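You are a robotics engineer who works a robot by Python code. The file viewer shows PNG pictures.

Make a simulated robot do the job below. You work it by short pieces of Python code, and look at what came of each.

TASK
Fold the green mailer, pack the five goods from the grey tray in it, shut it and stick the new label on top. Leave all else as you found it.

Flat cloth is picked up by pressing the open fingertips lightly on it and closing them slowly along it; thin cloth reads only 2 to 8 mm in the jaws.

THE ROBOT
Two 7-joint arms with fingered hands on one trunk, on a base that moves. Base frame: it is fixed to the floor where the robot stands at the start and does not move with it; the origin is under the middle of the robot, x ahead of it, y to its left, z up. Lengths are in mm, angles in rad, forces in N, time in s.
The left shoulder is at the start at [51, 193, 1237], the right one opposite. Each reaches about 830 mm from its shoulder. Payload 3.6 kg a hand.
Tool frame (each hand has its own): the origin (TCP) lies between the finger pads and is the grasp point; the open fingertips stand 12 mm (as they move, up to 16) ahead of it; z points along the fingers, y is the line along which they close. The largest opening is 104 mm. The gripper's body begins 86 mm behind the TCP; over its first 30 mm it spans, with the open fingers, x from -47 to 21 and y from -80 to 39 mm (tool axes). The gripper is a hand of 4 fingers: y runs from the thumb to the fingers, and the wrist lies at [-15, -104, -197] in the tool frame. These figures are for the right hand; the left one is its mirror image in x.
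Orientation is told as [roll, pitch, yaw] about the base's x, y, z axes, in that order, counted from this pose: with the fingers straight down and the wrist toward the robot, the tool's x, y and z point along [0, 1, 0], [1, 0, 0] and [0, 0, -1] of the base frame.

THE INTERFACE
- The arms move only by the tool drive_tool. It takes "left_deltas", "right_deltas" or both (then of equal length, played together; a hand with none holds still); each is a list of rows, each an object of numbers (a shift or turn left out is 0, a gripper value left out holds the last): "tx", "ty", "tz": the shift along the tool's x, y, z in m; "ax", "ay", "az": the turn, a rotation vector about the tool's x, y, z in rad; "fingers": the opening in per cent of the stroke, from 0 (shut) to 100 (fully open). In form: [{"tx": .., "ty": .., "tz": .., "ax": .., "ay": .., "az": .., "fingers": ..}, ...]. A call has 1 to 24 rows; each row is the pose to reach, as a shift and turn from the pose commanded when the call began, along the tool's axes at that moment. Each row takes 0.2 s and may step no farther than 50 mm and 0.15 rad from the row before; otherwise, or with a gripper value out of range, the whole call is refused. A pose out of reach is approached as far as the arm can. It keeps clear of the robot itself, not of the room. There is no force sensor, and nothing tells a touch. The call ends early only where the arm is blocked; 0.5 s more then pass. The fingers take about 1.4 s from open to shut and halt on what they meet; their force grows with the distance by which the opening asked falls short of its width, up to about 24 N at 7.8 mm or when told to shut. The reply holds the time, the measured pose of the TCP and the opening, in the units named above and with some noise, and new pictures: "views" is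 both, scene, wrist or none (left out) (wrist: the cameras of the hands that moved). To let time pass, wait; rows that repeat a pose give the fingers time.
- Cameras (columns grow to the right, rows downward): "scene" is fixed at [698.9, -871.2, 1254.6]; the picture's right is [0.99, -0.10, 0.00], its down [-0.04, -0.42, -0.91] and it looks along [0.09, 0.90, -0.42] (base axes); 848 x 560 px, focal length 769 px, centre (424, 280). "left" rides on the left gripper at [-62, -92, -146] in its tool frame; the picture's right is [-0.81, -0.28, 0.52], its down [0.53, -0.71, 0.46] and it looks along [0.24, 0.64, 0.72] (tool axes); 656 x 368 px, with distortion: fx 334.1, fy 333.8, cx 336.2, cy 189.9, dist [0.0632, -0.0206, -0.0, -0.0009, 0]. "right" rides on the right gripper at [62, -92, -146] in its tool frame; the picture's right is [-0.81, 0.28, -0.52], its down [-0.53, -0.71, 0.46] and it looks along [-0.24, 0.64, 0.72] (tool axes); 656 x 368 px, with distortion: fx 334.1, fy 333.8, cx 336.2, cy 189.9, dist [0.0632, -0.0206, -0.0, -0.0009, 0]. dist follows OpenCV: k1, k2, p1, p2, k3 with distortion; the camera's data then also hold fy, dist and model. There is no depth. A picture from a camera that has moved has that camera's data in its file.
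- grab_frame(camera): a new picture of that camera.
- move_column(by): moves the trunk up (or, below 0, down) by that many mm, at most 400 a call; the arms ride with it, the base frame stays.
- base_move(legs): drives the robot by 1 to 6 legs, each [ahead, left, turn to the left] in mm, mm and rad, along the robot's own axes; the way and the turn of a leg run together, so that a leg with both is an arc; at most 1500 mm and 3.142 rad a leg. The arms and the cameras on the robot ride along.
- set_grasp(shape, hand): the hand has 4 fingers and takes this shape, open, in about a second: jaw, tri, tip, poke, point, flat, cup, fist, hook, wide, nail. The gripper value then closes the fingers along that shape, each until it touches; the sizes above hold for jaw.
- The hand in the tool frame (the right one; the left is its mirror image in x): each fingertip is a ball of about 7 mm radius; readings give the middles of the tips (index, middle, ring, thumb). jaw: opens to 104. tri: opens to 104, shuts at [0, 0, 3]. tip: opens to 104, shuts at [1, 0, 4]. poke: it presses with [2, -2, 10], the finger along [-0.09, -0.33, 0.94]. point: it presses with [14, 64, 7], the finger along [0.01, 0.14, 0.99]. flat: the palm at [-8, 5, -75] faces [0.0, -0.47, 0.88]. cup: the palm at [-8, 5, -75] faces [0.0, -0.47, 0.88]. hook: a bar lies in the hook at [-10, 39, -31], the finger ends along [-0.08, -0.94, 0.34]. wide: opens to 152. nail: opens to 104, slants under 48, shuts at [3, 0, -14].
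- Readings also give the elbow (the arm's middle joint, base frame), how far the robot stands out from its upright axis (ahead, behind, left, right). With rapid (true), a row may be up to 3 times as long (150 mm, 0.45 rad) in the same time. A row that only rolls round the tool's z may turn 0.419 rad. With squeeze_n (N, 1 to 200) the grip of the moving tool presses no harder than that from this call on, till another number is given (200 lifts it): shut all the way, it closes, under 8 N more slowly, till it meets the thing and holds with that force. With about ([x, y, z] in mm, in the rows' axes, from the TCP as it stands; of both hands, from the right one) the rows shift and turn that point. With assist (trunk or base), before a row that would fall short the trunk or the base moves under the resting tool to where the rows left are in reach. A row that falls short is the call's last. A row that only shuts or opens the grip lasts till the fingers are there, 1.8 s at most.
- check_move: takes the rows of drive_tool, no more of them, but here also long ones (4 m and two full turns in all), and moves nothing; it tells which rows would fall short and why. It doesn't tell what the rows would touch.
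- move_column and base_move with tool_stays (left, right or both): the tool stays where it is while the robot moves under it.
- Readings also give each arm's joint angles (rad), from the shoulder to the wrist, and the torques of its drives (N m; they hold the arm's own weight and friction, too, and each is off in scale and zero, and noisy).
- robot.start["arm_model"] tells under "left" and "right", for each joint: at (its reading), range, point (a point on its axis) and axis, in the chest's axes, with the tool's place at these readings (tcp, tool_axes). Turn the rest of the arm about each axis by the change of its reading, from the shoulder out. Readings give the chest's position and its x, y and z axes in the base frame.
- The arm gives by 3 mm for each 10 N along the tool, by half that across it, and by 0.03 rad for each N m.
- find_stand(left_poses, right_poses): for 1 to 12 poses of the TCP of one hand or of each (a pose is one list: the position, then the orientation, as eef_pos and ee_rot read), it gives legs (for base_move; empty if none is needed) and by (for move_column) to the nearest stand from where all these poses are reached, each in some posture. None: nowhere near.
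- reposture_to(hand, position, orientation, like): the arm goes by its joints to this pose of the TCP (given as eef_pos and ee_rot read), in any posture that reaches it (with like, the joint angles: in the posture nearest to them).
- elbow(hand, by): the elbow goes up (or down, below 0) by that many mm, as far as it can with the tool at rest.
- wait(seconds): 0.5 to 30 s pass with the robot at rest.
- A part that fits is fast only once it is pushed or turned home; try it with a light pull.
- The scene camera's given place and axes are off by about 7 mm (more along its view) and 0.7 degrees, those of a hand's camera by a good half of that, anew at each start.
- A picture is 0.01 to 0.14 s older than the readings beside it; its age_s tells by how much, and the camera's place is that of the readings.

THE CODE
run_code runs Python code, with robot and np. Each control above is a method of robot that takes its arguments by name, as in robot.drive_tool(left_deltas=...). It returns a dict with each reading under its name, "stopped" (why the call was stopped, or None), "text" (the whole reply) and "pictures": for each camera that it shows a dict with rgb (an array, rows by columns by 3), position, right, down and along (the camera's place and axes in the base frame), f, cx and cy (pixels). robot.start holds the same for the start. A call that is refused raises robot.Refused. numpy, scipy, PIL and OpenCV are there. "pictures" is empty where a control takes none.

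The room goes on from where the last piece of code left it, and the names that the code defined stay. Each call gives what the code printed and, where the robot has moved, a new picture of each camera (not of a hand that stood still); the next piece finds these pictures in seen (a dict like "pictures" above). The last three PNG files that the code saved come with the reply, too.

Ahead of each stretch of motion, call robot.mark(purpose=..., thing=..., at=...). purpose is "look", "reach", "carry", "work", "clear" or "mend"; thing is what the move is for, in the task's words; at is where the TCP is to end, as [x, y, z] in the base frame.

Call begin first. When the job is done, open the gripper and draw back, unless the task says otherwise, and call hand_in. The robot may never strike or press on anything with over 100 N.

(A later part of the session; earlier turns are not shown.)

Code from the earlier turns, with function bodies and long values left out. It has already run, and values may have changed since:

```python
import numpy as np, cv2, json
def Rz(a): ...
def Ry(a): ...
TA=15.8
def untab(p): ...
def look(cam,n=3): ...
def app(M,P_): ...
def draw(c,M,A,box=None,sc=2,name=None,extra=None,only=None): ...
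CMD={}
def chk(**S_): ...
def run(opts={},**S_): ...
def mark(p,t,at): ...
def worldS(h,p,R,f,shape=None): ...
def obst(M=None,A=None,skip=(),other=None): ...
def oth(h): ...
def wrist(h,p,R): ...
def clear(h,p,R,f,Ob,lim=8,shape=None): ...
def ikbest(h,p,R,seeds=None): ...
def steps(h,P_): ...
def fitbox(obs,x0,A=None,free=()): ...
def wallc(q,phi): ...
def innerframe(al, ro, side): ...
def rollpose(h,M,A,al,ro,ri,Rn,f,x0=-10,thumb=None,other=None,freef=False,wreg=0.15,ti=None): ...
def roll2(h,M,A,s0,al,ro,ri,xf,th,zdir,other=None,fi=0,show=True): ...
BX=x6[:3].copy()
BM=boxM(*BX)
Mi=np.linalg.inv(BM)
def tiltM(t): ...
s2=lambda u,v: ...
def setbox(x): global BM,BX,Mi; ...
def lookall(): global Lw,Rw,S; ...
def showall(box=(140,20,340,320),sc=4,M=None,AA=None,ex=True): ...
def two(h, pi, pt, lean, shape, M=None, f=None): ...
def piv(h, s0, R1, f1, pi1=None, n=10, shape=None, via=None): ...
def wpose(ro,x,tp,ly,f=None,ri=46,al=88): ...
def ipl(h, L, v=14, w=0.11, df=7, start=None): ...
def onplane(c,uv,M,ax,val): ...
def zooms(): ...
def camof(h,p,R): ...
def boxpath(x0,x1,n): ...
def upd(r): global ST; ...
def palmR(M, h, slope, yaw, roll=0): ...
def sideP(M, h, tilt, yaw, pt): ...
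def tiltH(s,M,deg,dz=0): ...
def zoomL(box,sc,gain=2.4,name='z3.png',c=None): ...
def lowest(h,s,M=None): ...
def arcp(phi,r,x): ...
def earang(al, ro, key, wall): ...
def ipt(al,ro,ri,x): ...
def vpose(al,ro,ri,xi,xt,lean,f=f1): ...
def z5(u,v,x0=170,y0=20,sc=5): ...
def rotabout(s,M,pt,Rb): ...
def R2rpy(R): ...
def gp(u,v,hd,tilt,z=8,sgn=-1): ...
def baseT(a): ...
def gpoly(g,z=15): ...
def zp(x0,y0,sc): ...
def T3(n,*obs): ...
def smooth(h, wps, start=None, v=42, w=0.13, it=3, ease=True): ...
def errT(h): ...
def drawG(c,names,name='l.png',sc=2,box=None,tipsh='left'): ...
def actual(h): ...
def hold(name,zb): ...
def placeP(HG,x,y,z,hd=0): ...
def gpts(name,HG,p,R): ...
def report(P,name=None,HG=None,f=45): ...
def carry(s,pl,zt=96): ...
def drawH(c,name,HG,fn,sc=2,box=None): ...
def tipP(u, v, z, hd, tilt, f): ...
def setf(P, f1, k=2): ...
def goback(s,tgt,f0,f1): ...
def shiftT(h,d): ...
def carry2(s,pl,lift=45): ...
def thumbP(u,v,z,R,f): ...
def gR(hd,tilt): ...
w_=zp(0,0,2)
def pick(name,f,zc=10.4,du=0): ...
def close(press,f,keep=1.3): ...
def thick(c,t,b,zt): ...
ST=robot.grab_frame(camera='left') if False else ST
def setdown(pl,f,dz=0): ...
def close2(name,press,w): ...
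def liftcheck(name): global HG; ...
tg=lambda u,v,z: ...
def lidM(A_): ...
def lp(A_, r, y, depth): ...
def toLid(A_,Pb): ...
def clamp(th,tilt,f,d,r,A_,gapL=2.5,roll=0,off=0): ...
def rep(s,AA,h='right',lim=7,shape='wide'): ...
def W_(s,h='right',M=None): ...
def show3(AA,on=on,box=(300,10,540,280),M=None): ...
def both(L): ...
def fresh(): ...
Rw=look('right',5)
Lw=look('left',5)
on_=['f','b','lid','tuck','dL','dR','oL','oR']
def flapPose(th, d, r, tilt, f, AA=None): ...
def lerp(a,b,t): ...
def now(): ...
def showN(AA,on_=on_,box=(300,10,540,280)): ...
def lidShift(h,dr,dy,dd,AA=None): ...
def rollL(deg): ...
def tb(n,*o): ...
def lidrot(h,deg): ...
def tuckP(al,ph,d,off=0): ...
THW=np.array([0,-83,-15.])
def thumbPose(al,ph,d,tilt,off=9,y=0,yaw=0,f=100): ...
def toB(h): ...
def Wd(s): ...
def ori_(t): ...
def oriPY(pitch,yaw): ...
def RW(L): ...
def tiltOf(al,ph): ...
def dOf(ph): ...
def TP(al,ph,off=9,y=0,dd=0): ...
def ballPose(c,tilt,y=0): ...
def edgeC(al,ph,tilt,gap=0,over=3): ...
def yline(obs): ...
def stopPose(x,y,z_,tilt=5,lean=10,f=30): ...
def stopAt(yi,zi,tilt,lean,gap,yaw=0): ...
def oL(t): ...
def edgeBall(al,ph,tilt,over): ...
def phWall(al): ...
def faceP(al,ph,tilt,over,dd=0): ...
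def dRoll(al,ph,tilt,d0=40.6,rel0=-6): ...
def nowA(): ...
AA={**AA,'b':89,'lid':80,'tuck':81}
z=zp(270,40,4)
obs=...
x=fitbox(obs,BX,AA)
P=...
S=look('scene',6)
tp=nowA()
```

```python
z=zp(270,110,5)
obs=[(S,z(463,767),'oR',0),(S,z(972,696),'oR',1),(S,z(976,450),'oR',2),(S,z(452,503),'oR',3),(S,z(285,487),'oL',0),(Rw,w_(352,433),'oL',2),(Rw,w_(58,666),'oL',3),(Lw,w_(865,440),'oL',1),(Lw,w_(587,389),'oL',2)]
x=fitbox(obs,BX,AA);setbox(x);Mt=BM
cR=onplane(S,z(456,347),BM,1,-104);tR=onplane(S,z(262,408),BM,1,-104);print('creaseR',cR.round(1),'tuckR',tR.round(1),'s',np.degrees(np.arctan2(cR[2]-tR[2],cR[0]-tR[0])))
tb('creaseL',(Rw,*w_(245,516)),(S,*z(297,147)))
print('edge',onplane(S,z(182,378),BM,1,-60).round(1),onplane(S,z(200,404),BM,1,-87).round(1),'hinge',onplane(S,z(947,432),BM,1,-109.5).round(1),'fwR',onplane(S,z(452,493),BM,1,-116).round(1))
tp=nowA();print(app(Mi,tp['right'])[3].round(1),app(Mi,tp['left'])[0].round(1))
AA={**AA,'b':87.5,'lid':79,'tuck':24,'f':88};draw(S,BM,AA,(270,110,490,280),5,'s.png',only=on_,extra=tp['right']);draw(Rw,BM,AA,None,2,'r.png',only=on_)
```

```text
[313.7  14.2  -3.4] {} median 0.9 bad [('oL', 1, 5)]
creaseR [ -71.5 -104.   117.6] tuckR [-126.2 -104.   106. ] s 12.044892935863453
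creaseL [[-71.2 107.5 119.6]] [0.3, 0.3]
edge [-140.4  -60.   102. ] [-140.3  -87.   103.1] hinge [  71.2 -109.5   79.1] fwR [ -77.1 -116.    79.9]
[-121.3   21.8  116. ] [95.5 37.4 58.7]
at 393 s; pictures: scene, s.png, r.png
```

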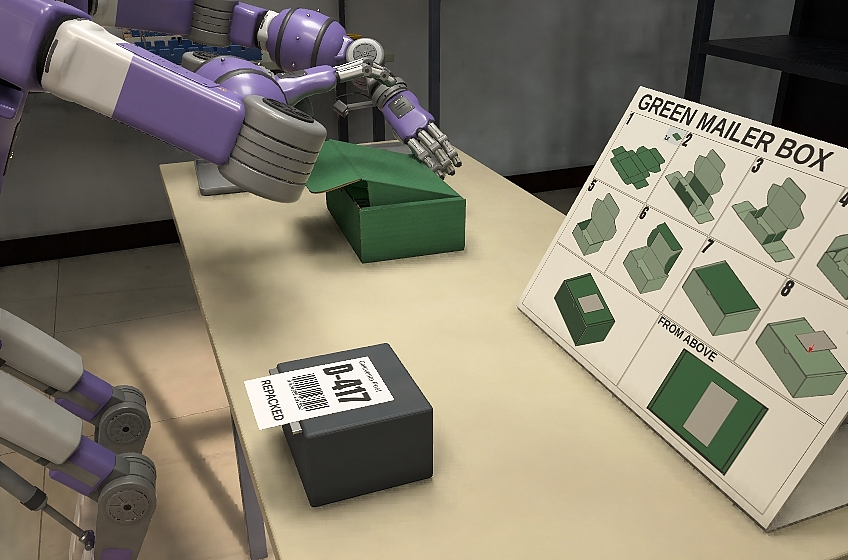

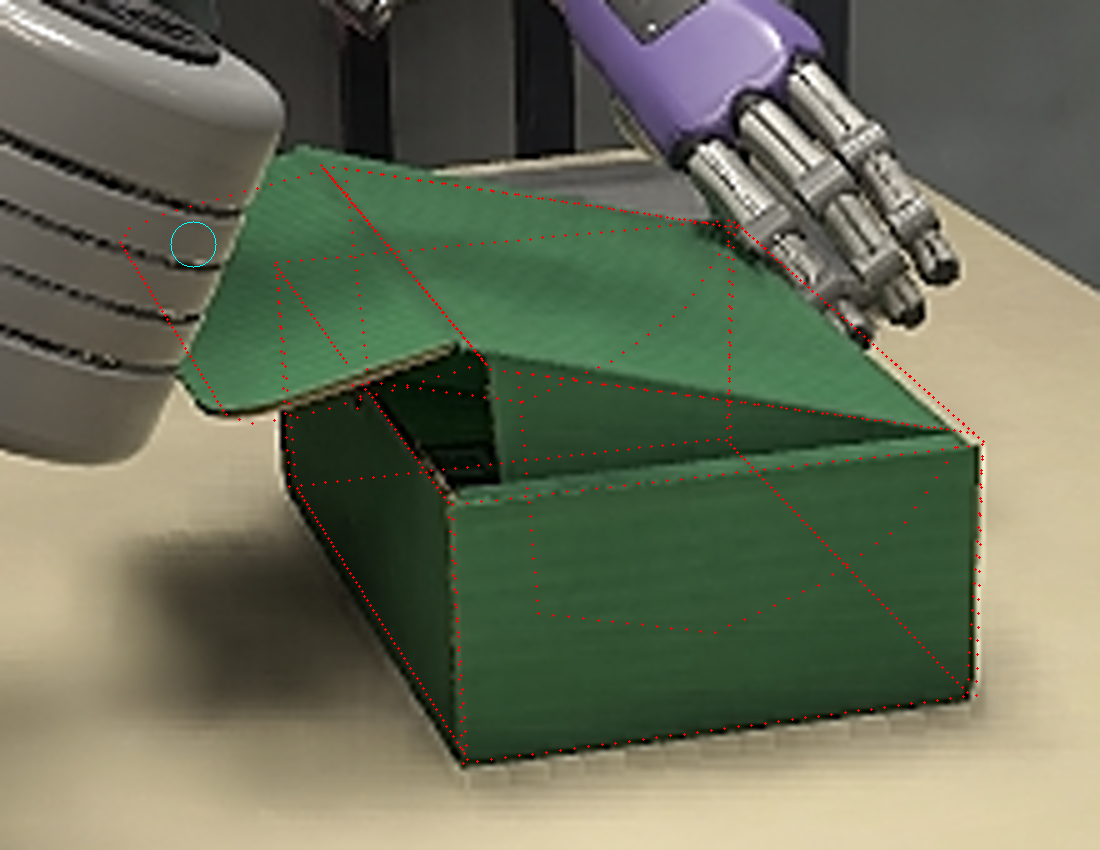

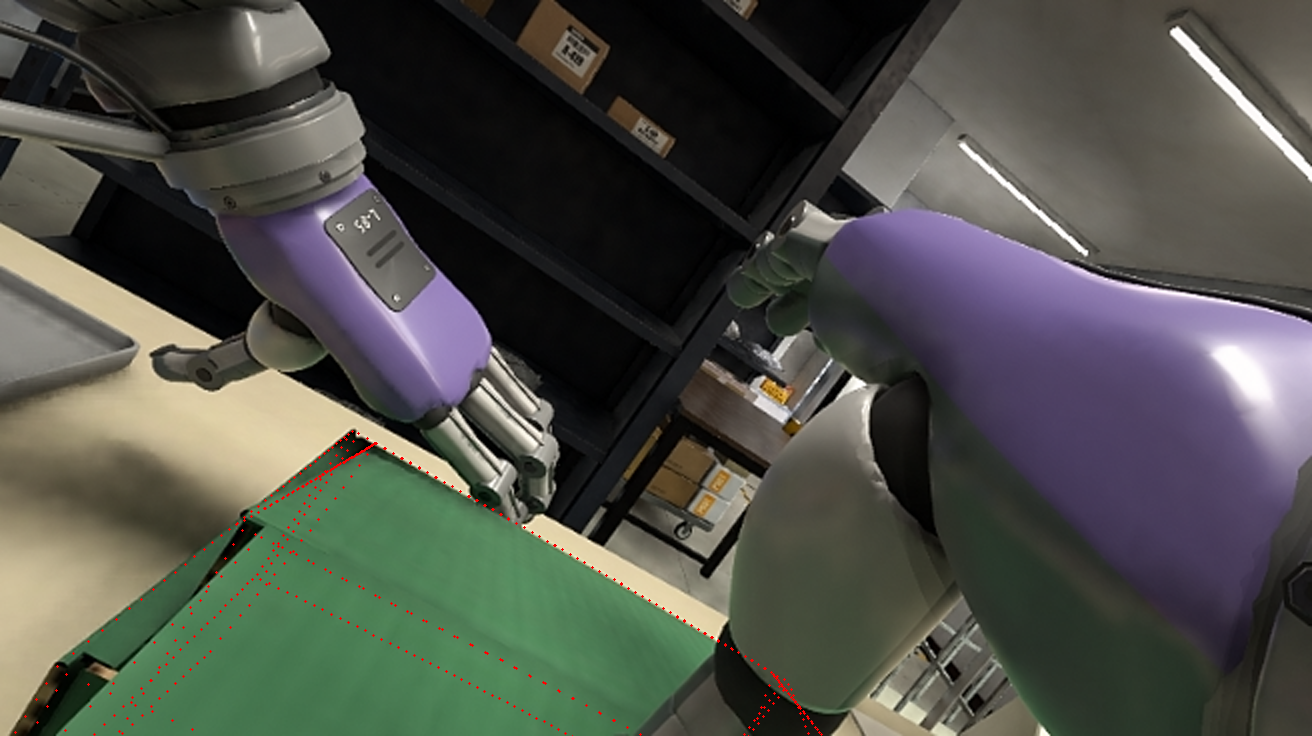

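```python
def linkBall(e,tilt,over=8):
    sg=np.radians(20+tilt);return np.array([e[0],0,e[1]])+8.3*np.array([-np.sin(sg),0,np.cos(sg)])+over*np.array([-np.cos(sg),0,-np.sin(sg)])
eoR=Rz(TA)@np.array([-0.5,0.9,-0.5])
L=[ballPose((-133,116),33,25),ballPose((-144,114.5),26,28),ballPose((-151.5,107),22,30)]+[ballPose(linkBall(e,t),t,30) for e,t in (((-139.5,105),29),((-135,104.5),36.5),((-126,104),44),((-112,103),50))]
print([(s[0]+s[1]@THW).round(1).tolist() for s in L])
P=RW(L);print(steps('right',P));chk(right=P)
mark('work','tuck flap of the green mailer',P[-1][0])
run({},right=P)
lookall();S=look('scene',6);zoomL((270,90,490,280),5,1.8,'s.png',S);tp=nowA();print(app(Mi,tp['right'])[3].round(1),ST['right_fingertips'][3],app(Mi,tp['left'])[0].round(1))
zoomL((0,0,656,368),2,1.5,'r.png',Rw)
```

```text
[[-133.0, 25.0, 116.0], [-144.0, 28.0, 114.5], [-151.5, 30.0, 107.0], [-151.0, 30.0, 104.4], [-146.3, 30.0, 102.4], [-137.0, 30.0, 100.4], [-122.5, 30.0, 98.3]]
(np.float64(14.7), np.float64(0.131))
7 rows: every row is in reach
right fingertips at the last pose, as now bent (base frame): [[739.0, 290.0, 1026.0], [744.0, 274.0, 1026.0], [745.0, 257.0, 1030.0], [636.0, 263.0, 899.0]]
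right err [-2.4  0.1  1.9] ang 0.002 gap 151.9 q [ 1.51  0.46 -1.63  2.28 -0.57 -1.87  1.49] elb [  78. -239.  191.]
[-125.6   31.2  101. ] [0.0, -83.9, -15.7] [100.   40.8  63.5]
at 394 s; pictures: scene, right, s.png, r.png
```

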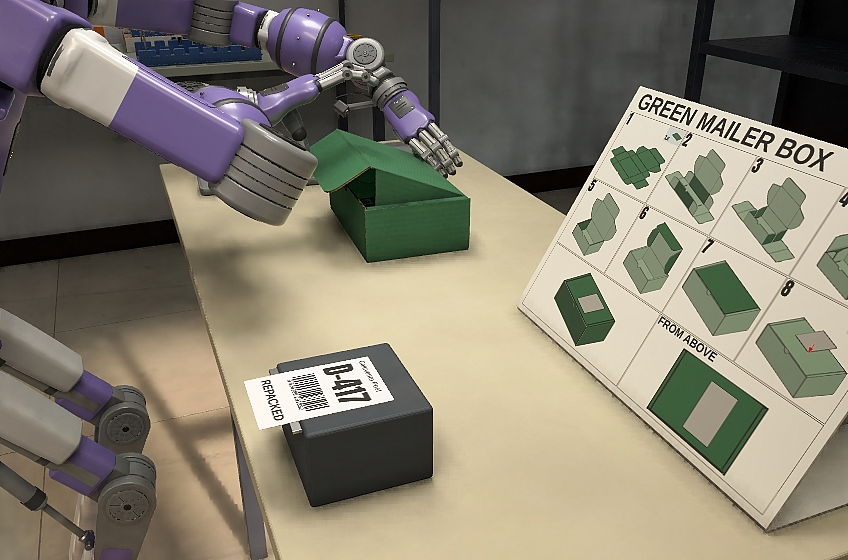

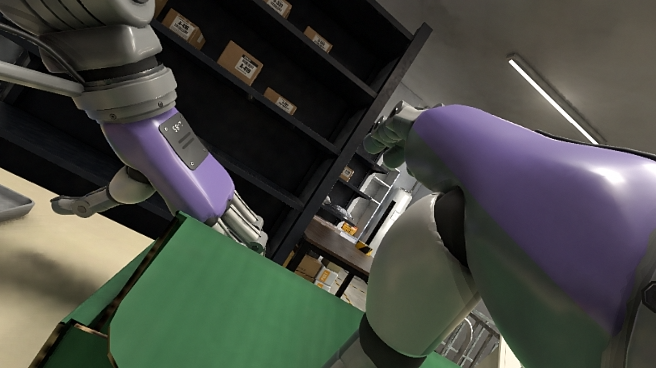

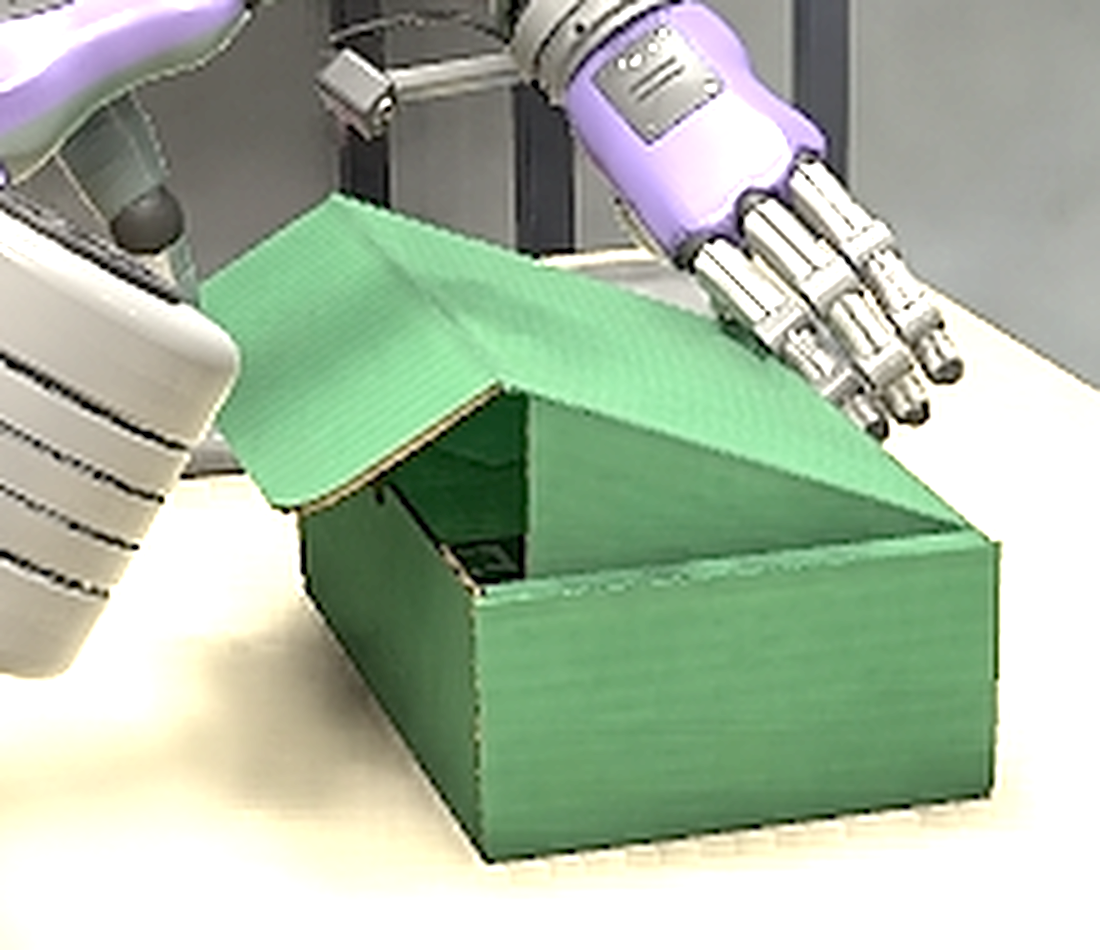

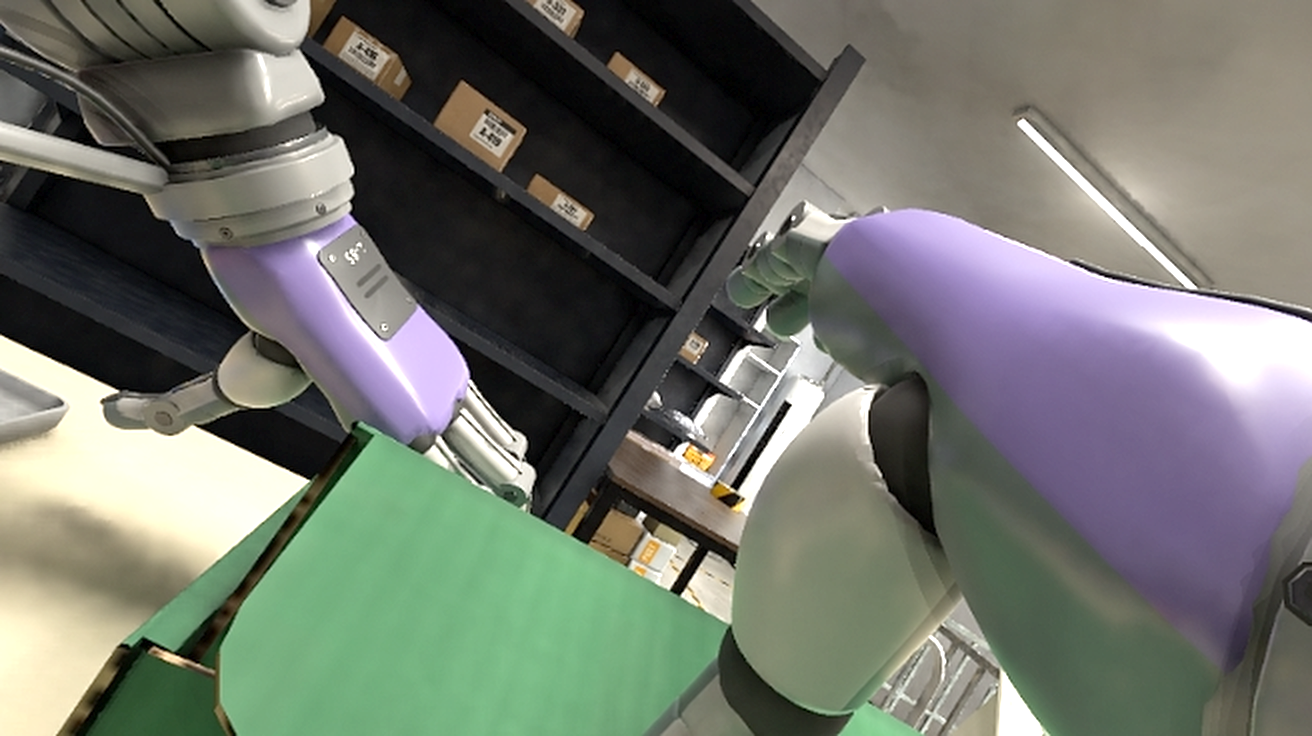

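```python
z=zp(270,90,5)
obs=[(S,z(487,863),'oR',0),(S,z(991,795),'oR',1),(S,z(998,546),'oR',2),(S,z(478,602),'oR',3),(S,z(304,587),'oL',0),(Rw,w_(122,646),'oL',3)]
x=fitbox(obs,BX,AA);setbox(x);Mt=BM
cR=onplane(S,z(503,387),BM,1,-104);tR=onplane(S,z(335,492),BM,1,-104);s_=np.degrees(np.arctan2(cR[2]-tR[2],cR[0]-tR[0]));print('creaseR',cR.round(1),'tuckR',tR.round(1),'s',s_)
tb('creaseL',(Rw,*w_(358,428)),(S,*z(335,195)))
print('edge',onplane(S,z(272,505),BM,1,-87).round(1),(cR+71*np.array([-np.cos(np.radians(s_)),0,-np.sin(np.radians(s_))])).round(1),'hinge',onplane(S,z(968,525),BM,1,-109.5).round(1),'fwR',onplane(S,z(478,591),BM,1,-116).round(1),'notch',onplane(S,z(381,500),BM,1,0).round(1))
print('fwL',onplane(Rw,w_(150,650),BM,1,116).round(1))
tp=nowA();print(app(Mi,tp['right'])[3].round(1),app(Mi,tp['left'])[0].round(1))
```

```text
[319.5  14.6  -3.2] {} median 1.0 bad []
creaseR [ -63.7 -104.   133.2] tuckR [-111.9 -104.   108.2] s 27.371896810770405
creaseL [[-63.5 107.4 135. ]] [0.1, 0.1]
edge [-126.3  -87.   100.5] [-126.7 -104.   100.5] hinge [  71.9 -109.5   80.1] fwR [ -75.7 -116.    79.4] notch [-76.6   0.   68.4]
fwL [-73.4 116.   76.4]
[-131.3   30.8  101. ] [94.3 39.7 63.5]
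at 394 s; pictures: scene
```

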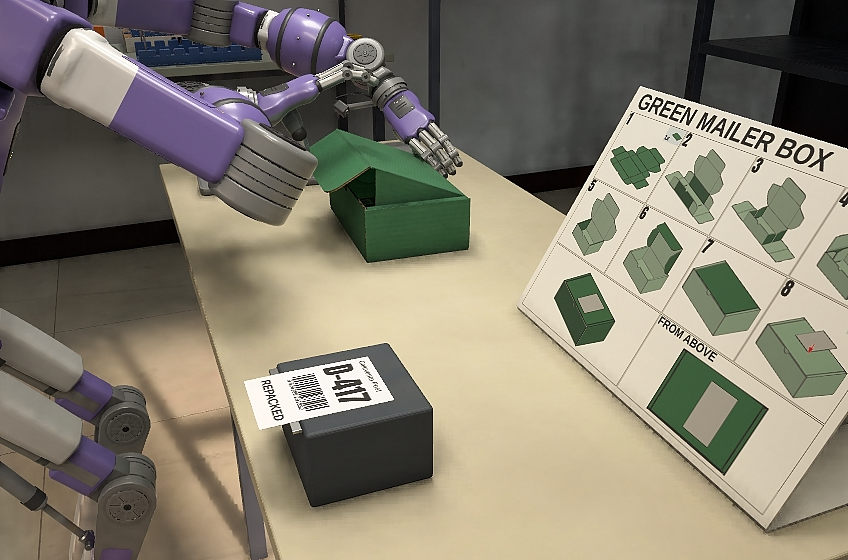

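```python
eoR=Rz(TA)@np.array([2.6,0,-2.0])
L=[ballPose(c,t,31) for c,t in (((-119,100),53),((-104,98.5),56),((-89,96.5),59),((-78,95),61),((-72.5,94),62))]
P=RW(L);print(steps('right',P));chk(right=P)
print(clear('right',*P[-1],obst(BM,{**AA,'lid':55,'b':90,'tuck':110},other=oth('left')),25))
mark('work','tuck flap of the green mailer',P[-1][0])
run({},right=P)
lookall();S=look('scene',6);zoomL((270,90,490,280),5,1.8,'s.png',S);tp=nowA();print(app(Mi,tp['right'])[3].round(1),ST['right_fingertips'][3],app(Mi,tp['left'])[0].round(1))
zoomL((0,0,656,368),2,1.5,'r.png',Rw);zoomL((0,0,656,368),2,2,'l.png',Lw)
```

```text
(np.float64(12.0), np.float64(0.052))
5 rows: every row is in reach
right fingertips at the last pose, as now bent (base frame): [[768.0, 298.0, 1040.0], [773.0, 281.0, 1041.0], [774.0, 264.0, 1043.0], [693.0, 275.0, 894.0]]
W325 f:th_9 8, tuck:th_9 -1
right err [-1.7 -0.2  2. ] ang 0.003 gap 151.9 q [ 1.48  0.48 -1.63  2.09 -0.79 -1.69  1.57] elb [  71. -243.  187.]
[-71.   30.7  94. ] [0.6, -83.5, -15.7] [93.7 38.2 61.8]
at 396 s; pictures: scene, right, s.png, r.png, l.png
```

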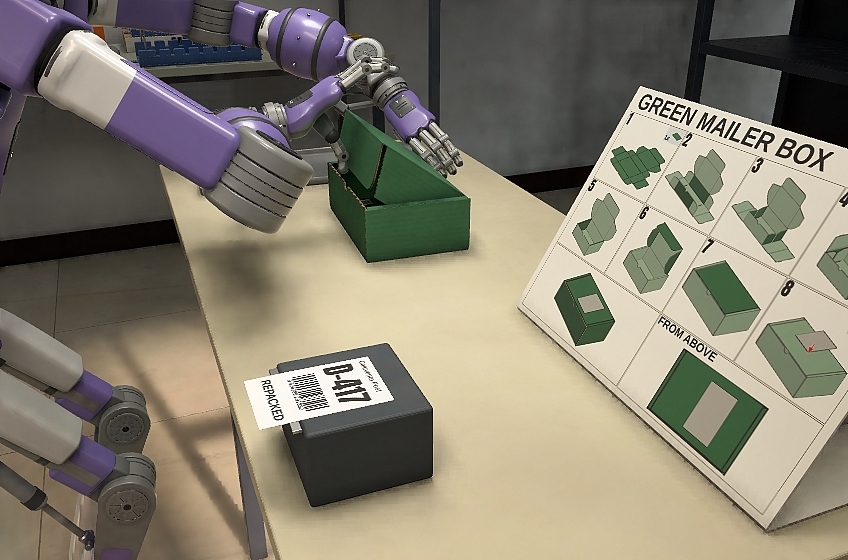

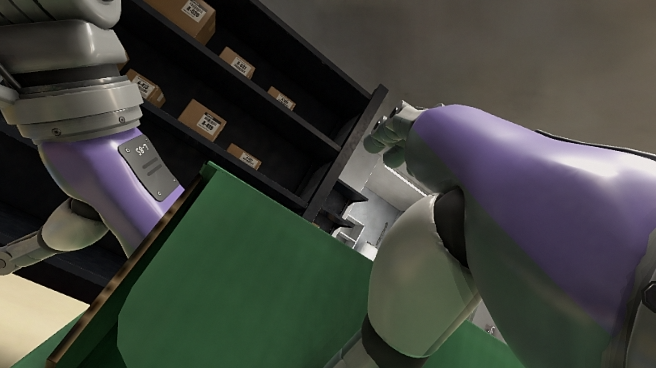

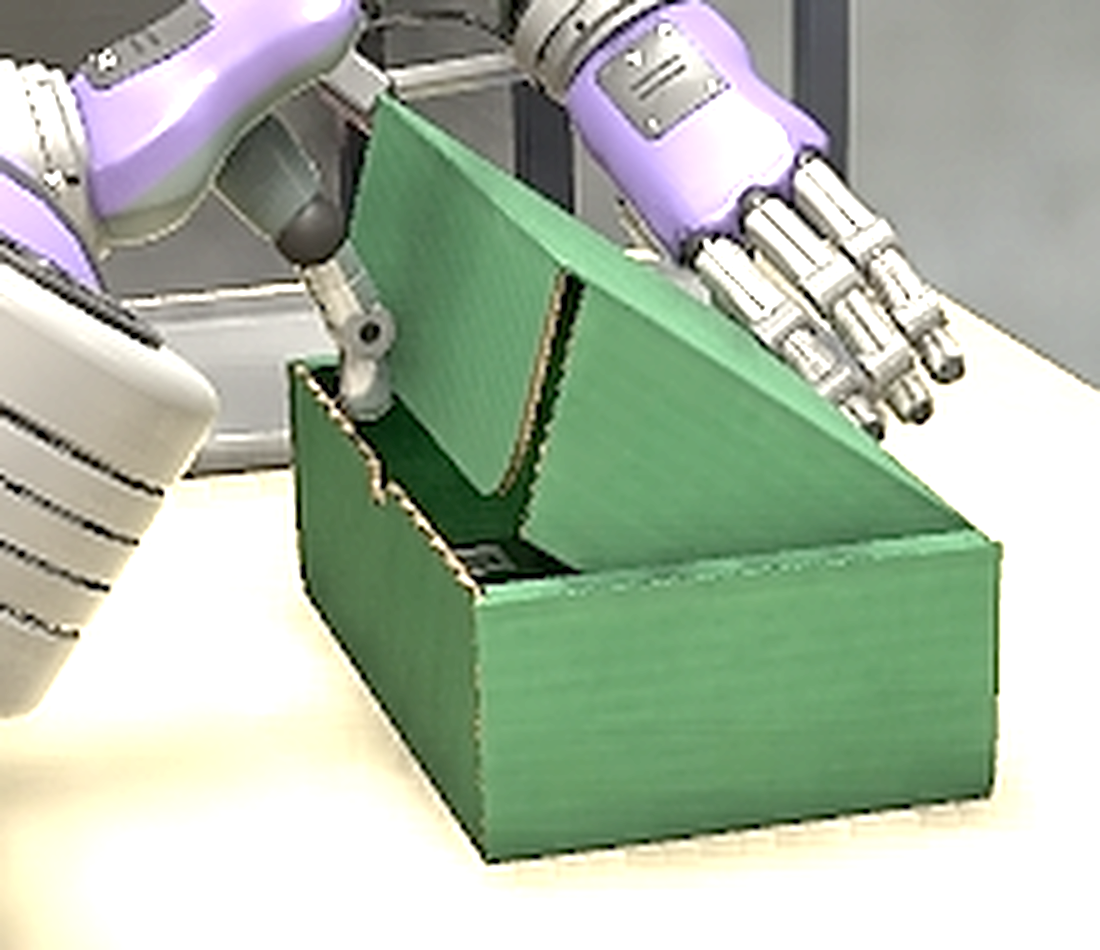

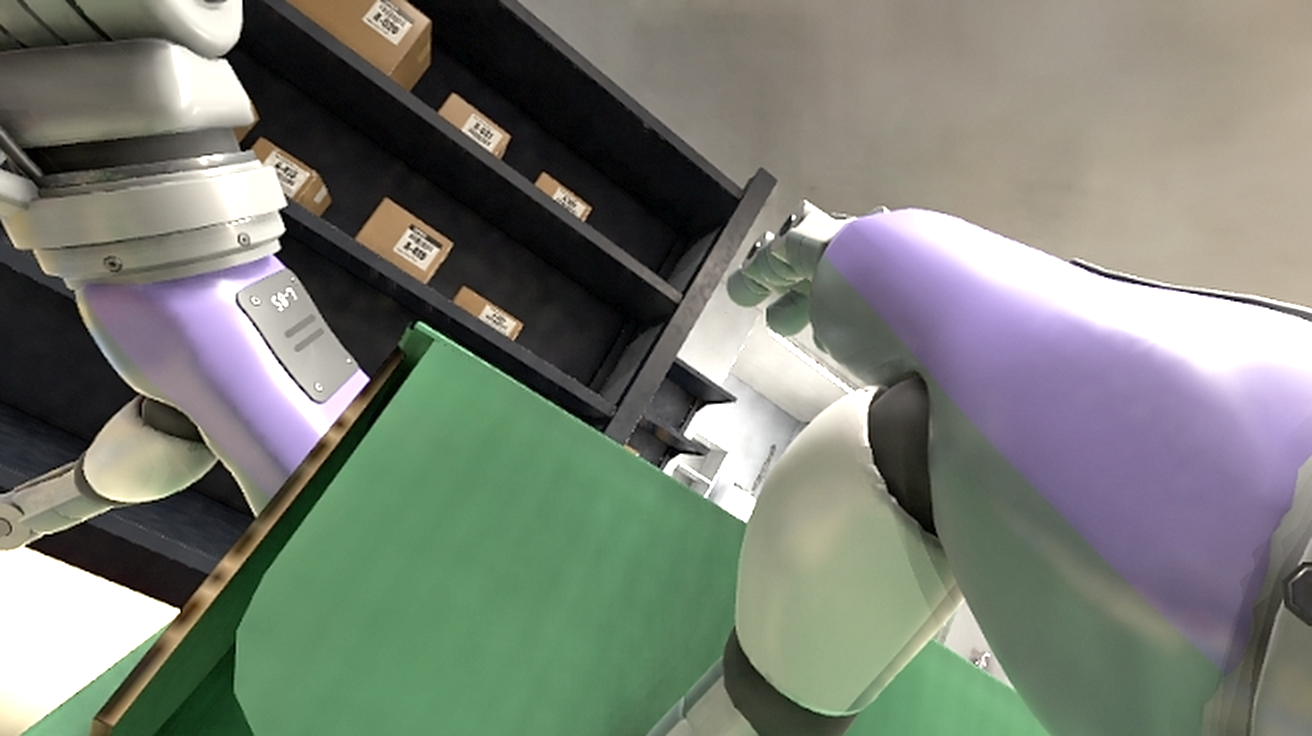

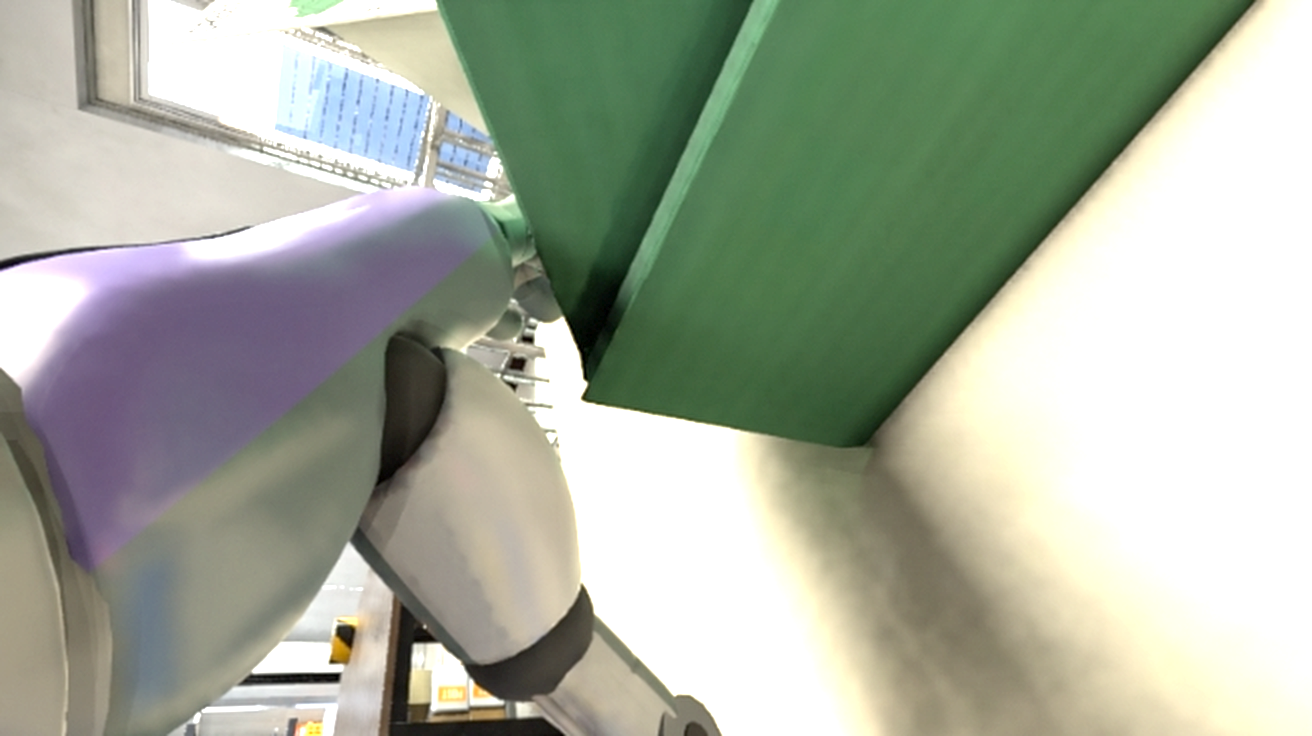

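```python
cR=onplane(S,z(562,270),BM,1,-104);tR=onplane(S,z(520,440),BM,1,-104);s_=np.degrees(np.arctan2(cR[2]-tR[2],cR[0]-tR[0]));print('creaseR',cR.round(1),'tuckR',tR.round(1),'s',s_)
tb('creaseL',(Rw,*w_(412,325)),(S,*z(383,93)))
print('edge',onplane(S,z(485,495),BM,1,-87).round(1),onplane(S,z(397,395),BM,1,20).round(1),'fwR',onplane(S,z(478,591),BM,1,-116).round(1),'notch',onplane(S,z(381,500),BM,1,0).round(1),'ball',onplane(S,z(365,395),BM,1,31).round(1))
for nm,uv,y in (('tip',(863,415),38),('DIP',(840,385),40),('PIP',(780,320),55),('MCP',(697,247),92)): print(nm,onplane(S,z(*uv),BM,1,y).round(1))
pL,RL=actual('left');sL=(pL,RL,100)
Q,r_,lab=worldS('left',pL,RL,100);Qb=app(Mi,Q);print([(lab[i],Qb[i].round().tolist(),r_[i]) for i in (0,3,6,9,40,41,46)])
def lidAngleFree(s):
    Q,r_,lab=worldS('left',s[0],s[1],100);Qb=app(Mi,Q);m=(Qb[:,1]<109+r_*.5)&(Qb[:,0]<66)
    d=Qb[m][:,[0,2]]-[74.5,78.8];D=np.linalg.norm(d,axis=1);a=np.degrees(np.arctan2(-d[:,0],d[:,1])+np.arcsin(np.clip((r_[m]+1.5)/D,0,1)));i=a.argmax()
    return round(a[i],1),np.array(lab)[m][i],round(D[i])
for t in (0,10,15,20,25,30,35):
    s=rotabout(sL,BM,(76,45,79),Ry(-t));print(t,lidAngleFree(s),clear('left',*s,obst(BM,{**AA,'lid':90},other=oth('right'),skip=('tuck','lid','b','dL')),25),ikbest('left',s[0],s[1],[ST['left_joint angles']]))
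```

```text
creaseR [ -46.1 -104.   164.4] tuckR [ -59.3 -104.   117.6] s 74.21524047962008
creaseL [[-46.2 107.  166. ]] [0.7, 0.7]
edge [-65.6 -87.   96.8] [-65.7  20.   94.5] fwR [ -75.7 -116.    79.4] notch [-76.6   0.   68.4] ball [-73.3  31.   92. ]
tip [92.4 38.  66.8]
DIP [85.1 40.  77. ]
PIP [69.7 55.  95.9]
MCP [ 53.3  92.  111.9]
[('f0_0', [58.0, 99.0, 106.0], np.float64(10.0)), ('f0_3', [72.0, 59.0, 93.0], np.float64(9.5)), ('f0_6', [85.0, 45.0, 78.0], np.float64(8.0)), ('f0_9', [95.0, 39.0, 63.0], np.float64(7.0)), ('palm', [58.0, 106.0, 120.0], np.float64(17.0)), ('palm', [51.0, 132.0, 131.0], np.float64(18.0)), ('palm', [50.0, 159.0, 144.0], np.float64(21.0))]
0 (np.float64(52.8), np.str_('f0_1'), 26) W514 oL:f0_0 24, iL:f0_0 21 [ 1.56  0.47 -1.04  1.12  1.63 -0.88 -1.52] e0/0.00 m0.87 j2 W514 elb[ 95. 378. 220.]
10 (np.float64(65.4), np.str_('f0_2'), 20) W490 bL:f0_0 22, oL:f0_0 21, iL:f0_0 18 [ 1.52  0.54 -1.07  1.25  1.6  -0.7  -1.56] e0/0.00 m0.94 j2 W490 elb[ 82. 397. 213.]
15 (np.float64(70.8), np.str_('f0_2'), 20) W480 bL:f0_0 21, oL:f0_0 20, iL:f0_0 16 [ 1.5   0.56 -1.09  1.3   1.59 -0.61 -1.6 ] e0/0.00 m0.97 j2 W480 elb[ 76. 404. 210.]
20 (np.float64(76.2), np.str_('f0_2'), 20) W472 bL:f0_0 19, oL:palm 18, iL:f0_0 14 [ 1.48  0.59 -1.1   1.34  1.58 -0.52 -1.64] e0/0.00 m0.99 j2 W472 elb[ 70. 410. 206.]
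25 (np.float64(87.4), np.str_('f0_3'), 14) W465 bL:f0_0 17, oL:palm 15, iL:f0_0 12 [ 1.44  0.6  -1.09  1.38  1.56 -0.44 -1.7 ] e0/0.00 m1.00 j2 W465 elb[ 63. 414. 201.]
30 (np.float64(93.2), np.str_('f0_3'), 14) W460 bL:palm 15, oL:palm 12, iL:palm 10 [ 1.4   0.61 -1.06  1.4   1.56 -0.38 -1.77] e0/0.00 m1.01 j2 W460 elb[ 56. 416. 192.]
35 (np.float64(99.1), np.str_('f0_3'), 14) W457 bL:palm 12, oL:palm 9, iL:palm 7 [ 1.33  0.59 -0.98  1.42  1.55 -0.35 -1.89] e0/0.00 m1.00 j2 W457 elb[ 46. 414. 177.]
at 396 s; pictures: none, as the robot has not moved
```

```python
H2=np.array([74.5,78.8])
def lidPt(al,r,off): a=np.radians(al);return H2+r*np.array([-np.sin(a),np.cos(a)])+off*np.array([np.cos(a),np.sin(a)])
b0=np.array([89.7,58.7]);pC,RC=CMD['left']
def leftAt(c,dt=0):
    d=np.array(c)-b0;s=(pC+BM[:3,:3]@np.array([d[0],0,d[1]]),RC,100)
    return rotabout(s,BM,(c[0],38,c[1]),Ry(-dt)) if dt else s
pts=[((78,79),0),(lidPt(54.5,20,4),0),(lidPt(54.5,52,4),0),(lidPt(55.5,80,4),1),(lidPt(60,85,4),4),(lidPt(65,85,4),7),(lidPt(69,85,4),10)]
PL=[leftAt(*a) for a in pts];print([np.round(a[0],1).tolist() for a in pts],steps('left',PL))
for s,al in ((PL[3],55),(PL[-1],65)): print(clear('left',*s,obst(BM,{**AA,'lid':al,'b':90,'tuck':108},other=oth('right')),30))
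chk(left=PL)
mark('work','lid of the green mailer',PL[-1][0])
run({},left=PL)
lookall();S=look('scene',6);zoomL((270,90,490,280),5,1.8,'s.png',S);tp=nowA();print(app(Mi,tp['right'])[3].round(1),app(Mi,tp['left'])[0].round(1))
zoomL((0,0,656,368),2,1.5,'r.png',Rw);zoomL((0,0,656,368),2,2,'l.png',Lw)
```

```text
[[78, 79], [60.5, 93.7], [34.5, 112.3], [10.8, 127.4], [2.9, 124.8], [-0.8, 118.3], [-3.4, 113.0]] (np.float64(32.0), np.float64(0.052))
W420 lid:f0_9 -1, tuck:f0_0 12, dL:f0_0 12
W382 lid:f0_9 -6, tuck:f0_0 7, dL:f0_0 9
7 rows: every row is in reach
left fingertips at the last pose, as now bent (base frame): [[758.0, 300.0, 918.0], [771.0, 301.0, 928.0], [781.0, 303.0, 942.0], [736.0, 463.0, 909.0]]
left err [ 1.7 -0.6  1.3] ang 0.025 gap 151.1 q [ 2.27  0.8  -2.13  1.82  1.67 -0.12 -0.98] elb [ 69. 464. 379.]
[-71.1  30.9  92.8] [  2.8  40.5 121.1]
at 398 s; pictures: scene, left, s.png, r.png, l.png
```

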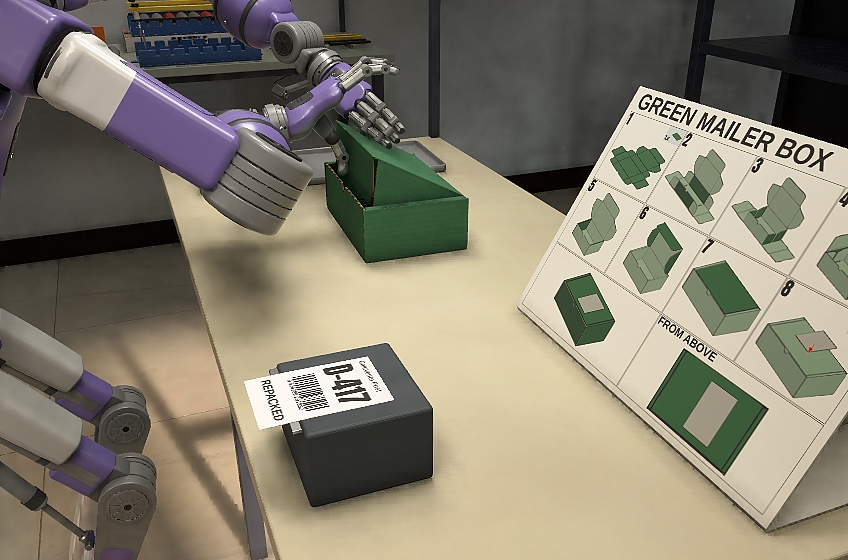

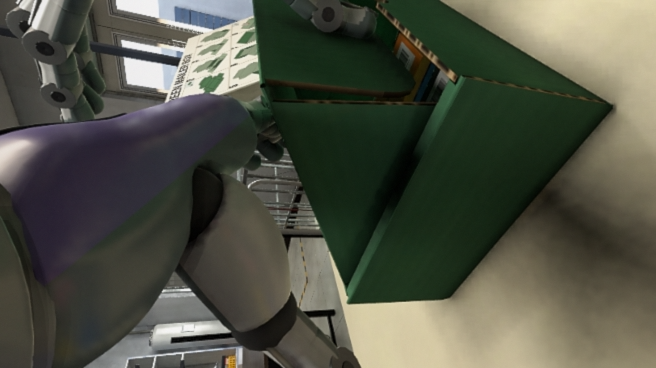

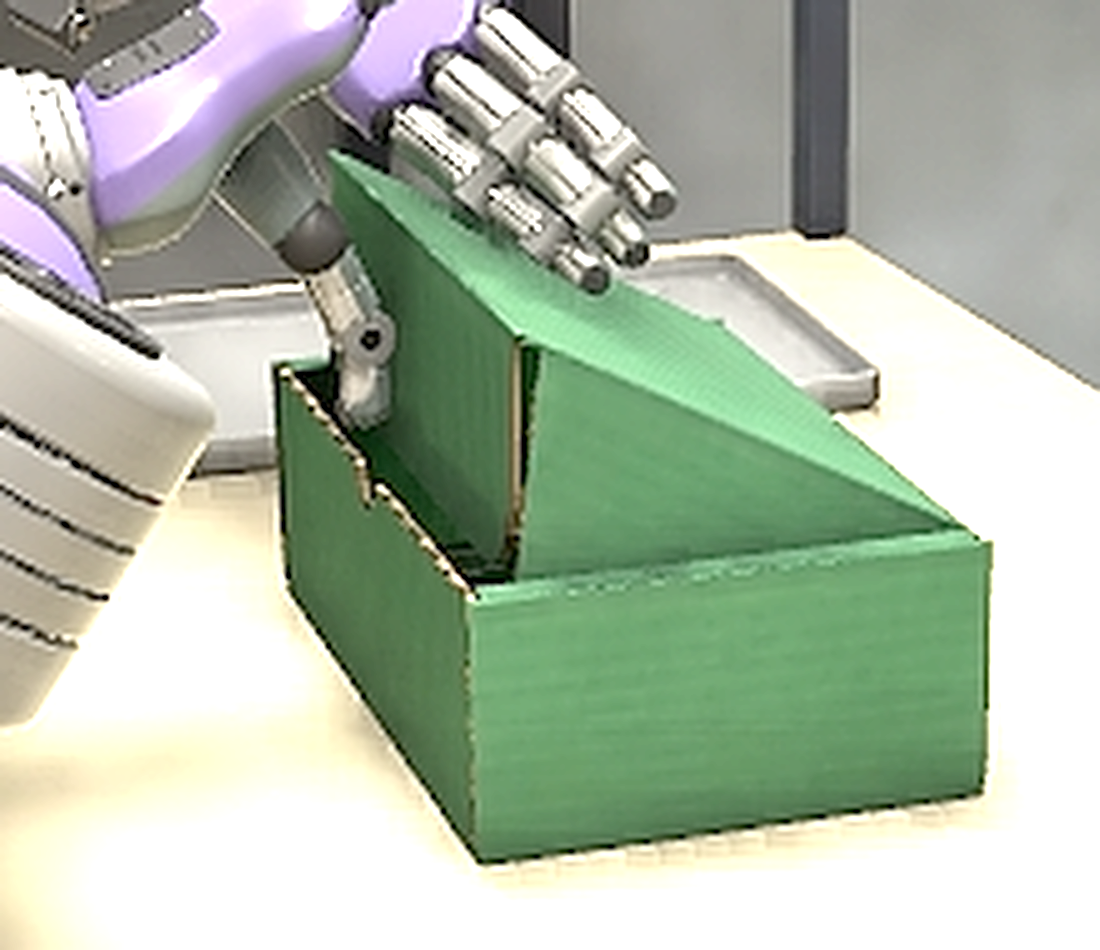

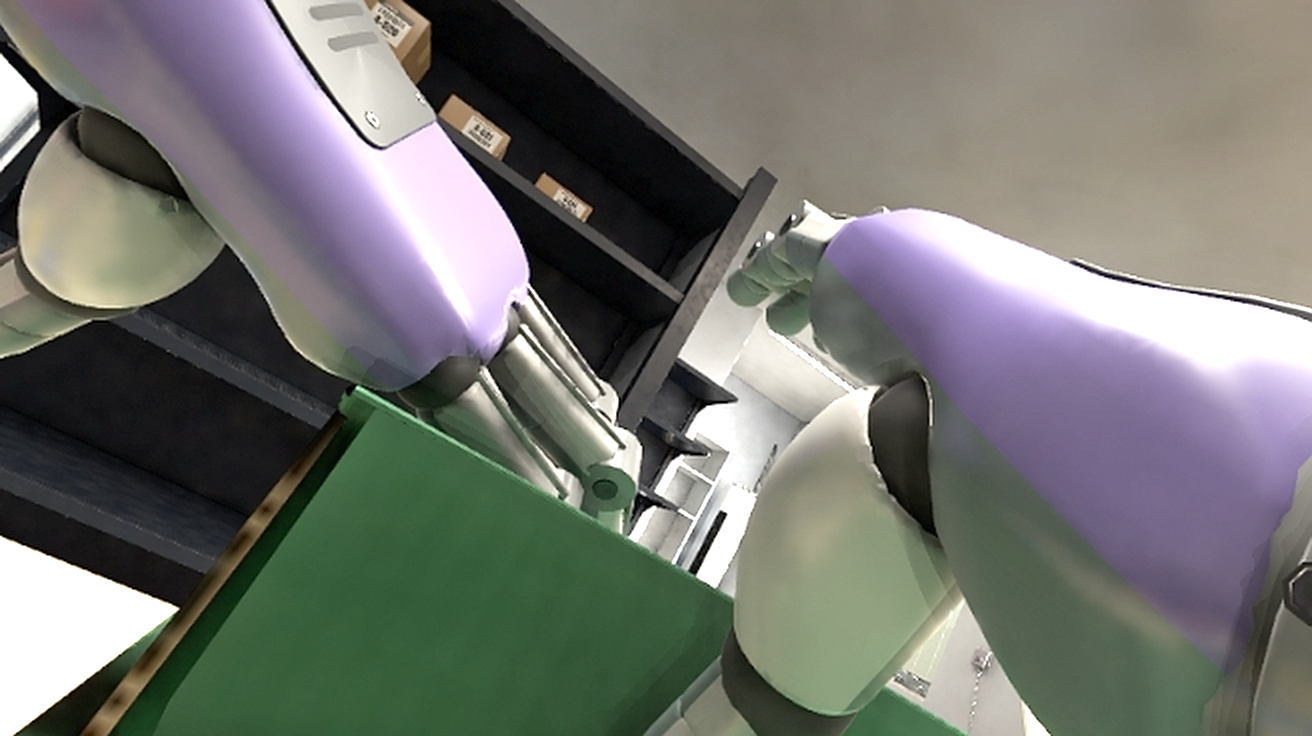

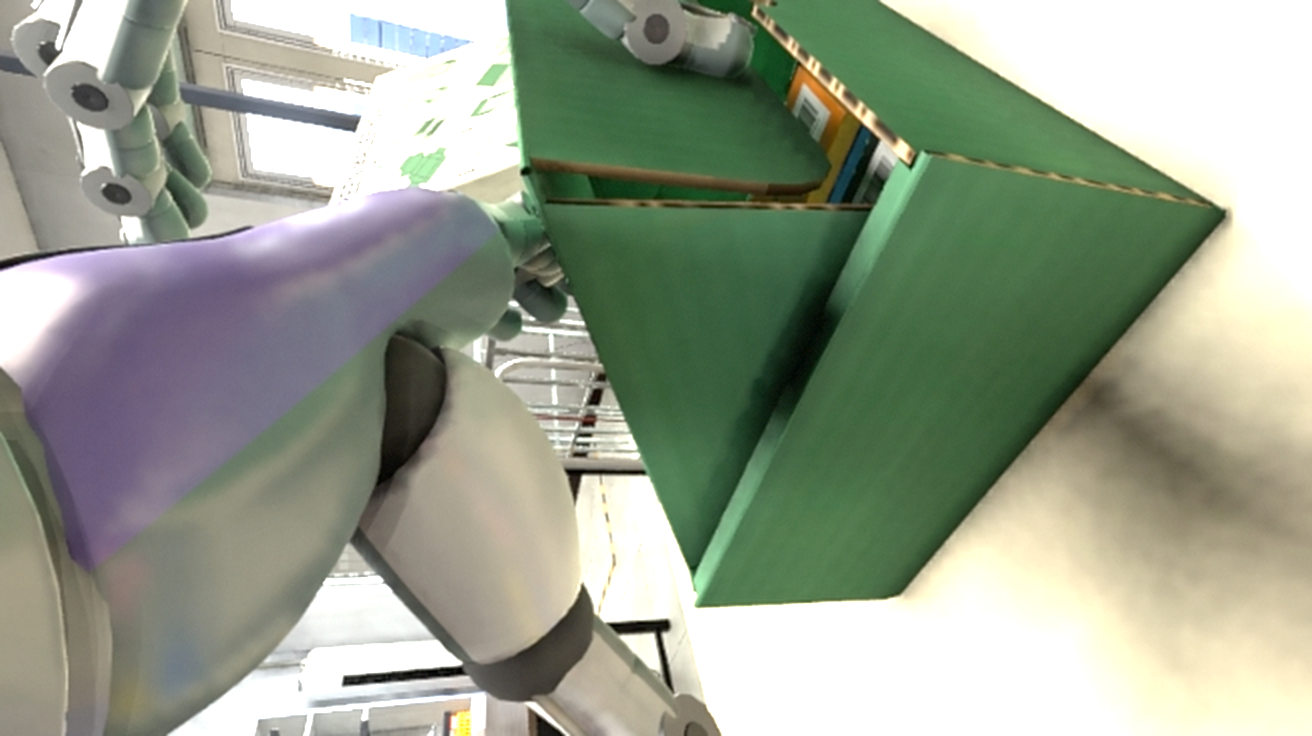

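```python
obs=[(S,z(480,865),'oR',0),(S,z(983,794),'oR',1),(S,z(990,545),'oR',2),(S,z(471,603),'oR',3),(S,z(288,587),'oL',0),(Lw,w_(1226,212),'oL',0),(Lw,w_(900,596),'oL',1),(Lw,w_(698,606),'oL',2),(Lw,w_(928,153),'oL',3)]
x=fitbox(obs,BX,AA);setbox(x);Mt=BM
tb('creaseL',(Rw,*w_(350,388)),(S,*z(332,152)),(Lw,*w_(525,172)))
print('creaseR',onplane(S,z(518,338),BM,1,-104).round(1),'edge',onplane(S,z(483,562),BM,1,-87).round(1),onplane(Lw,w_(830,165),BM,1,87).round(1),'fwR',onplane(S,z(471,593),BM,1,-116).round(1),'fwL',onplane(Lw,w_(908,158),BM,1,116).round(1))
tp=nowA();print(app(Mi,tp['right'])[3].round(1),app(Mi,tp['left']).round(1))
```

```text
[315.9  16.5  -2. ] {} median 1.3 bad []
creaseL [[-57.1 106.9 149.2]] [0.4, 0.7, 0.7]
creaseR [ -57.3 -104.   146.4] edge [-64.8 -87.   76.9] [-61.1  87.   77.3] fwR [ -76.4 -116.    79. ] fwL [-75.3 116.   79.2]
[-66.7  30.6  92.8] [[  7.3  38.7 121.1]
 [ 18.4  37.3 130. ]
 [ 28.8  37.2 143.8]
 [ 21.8 202.6 107.8]]
at 398 s; pictures: scene
```

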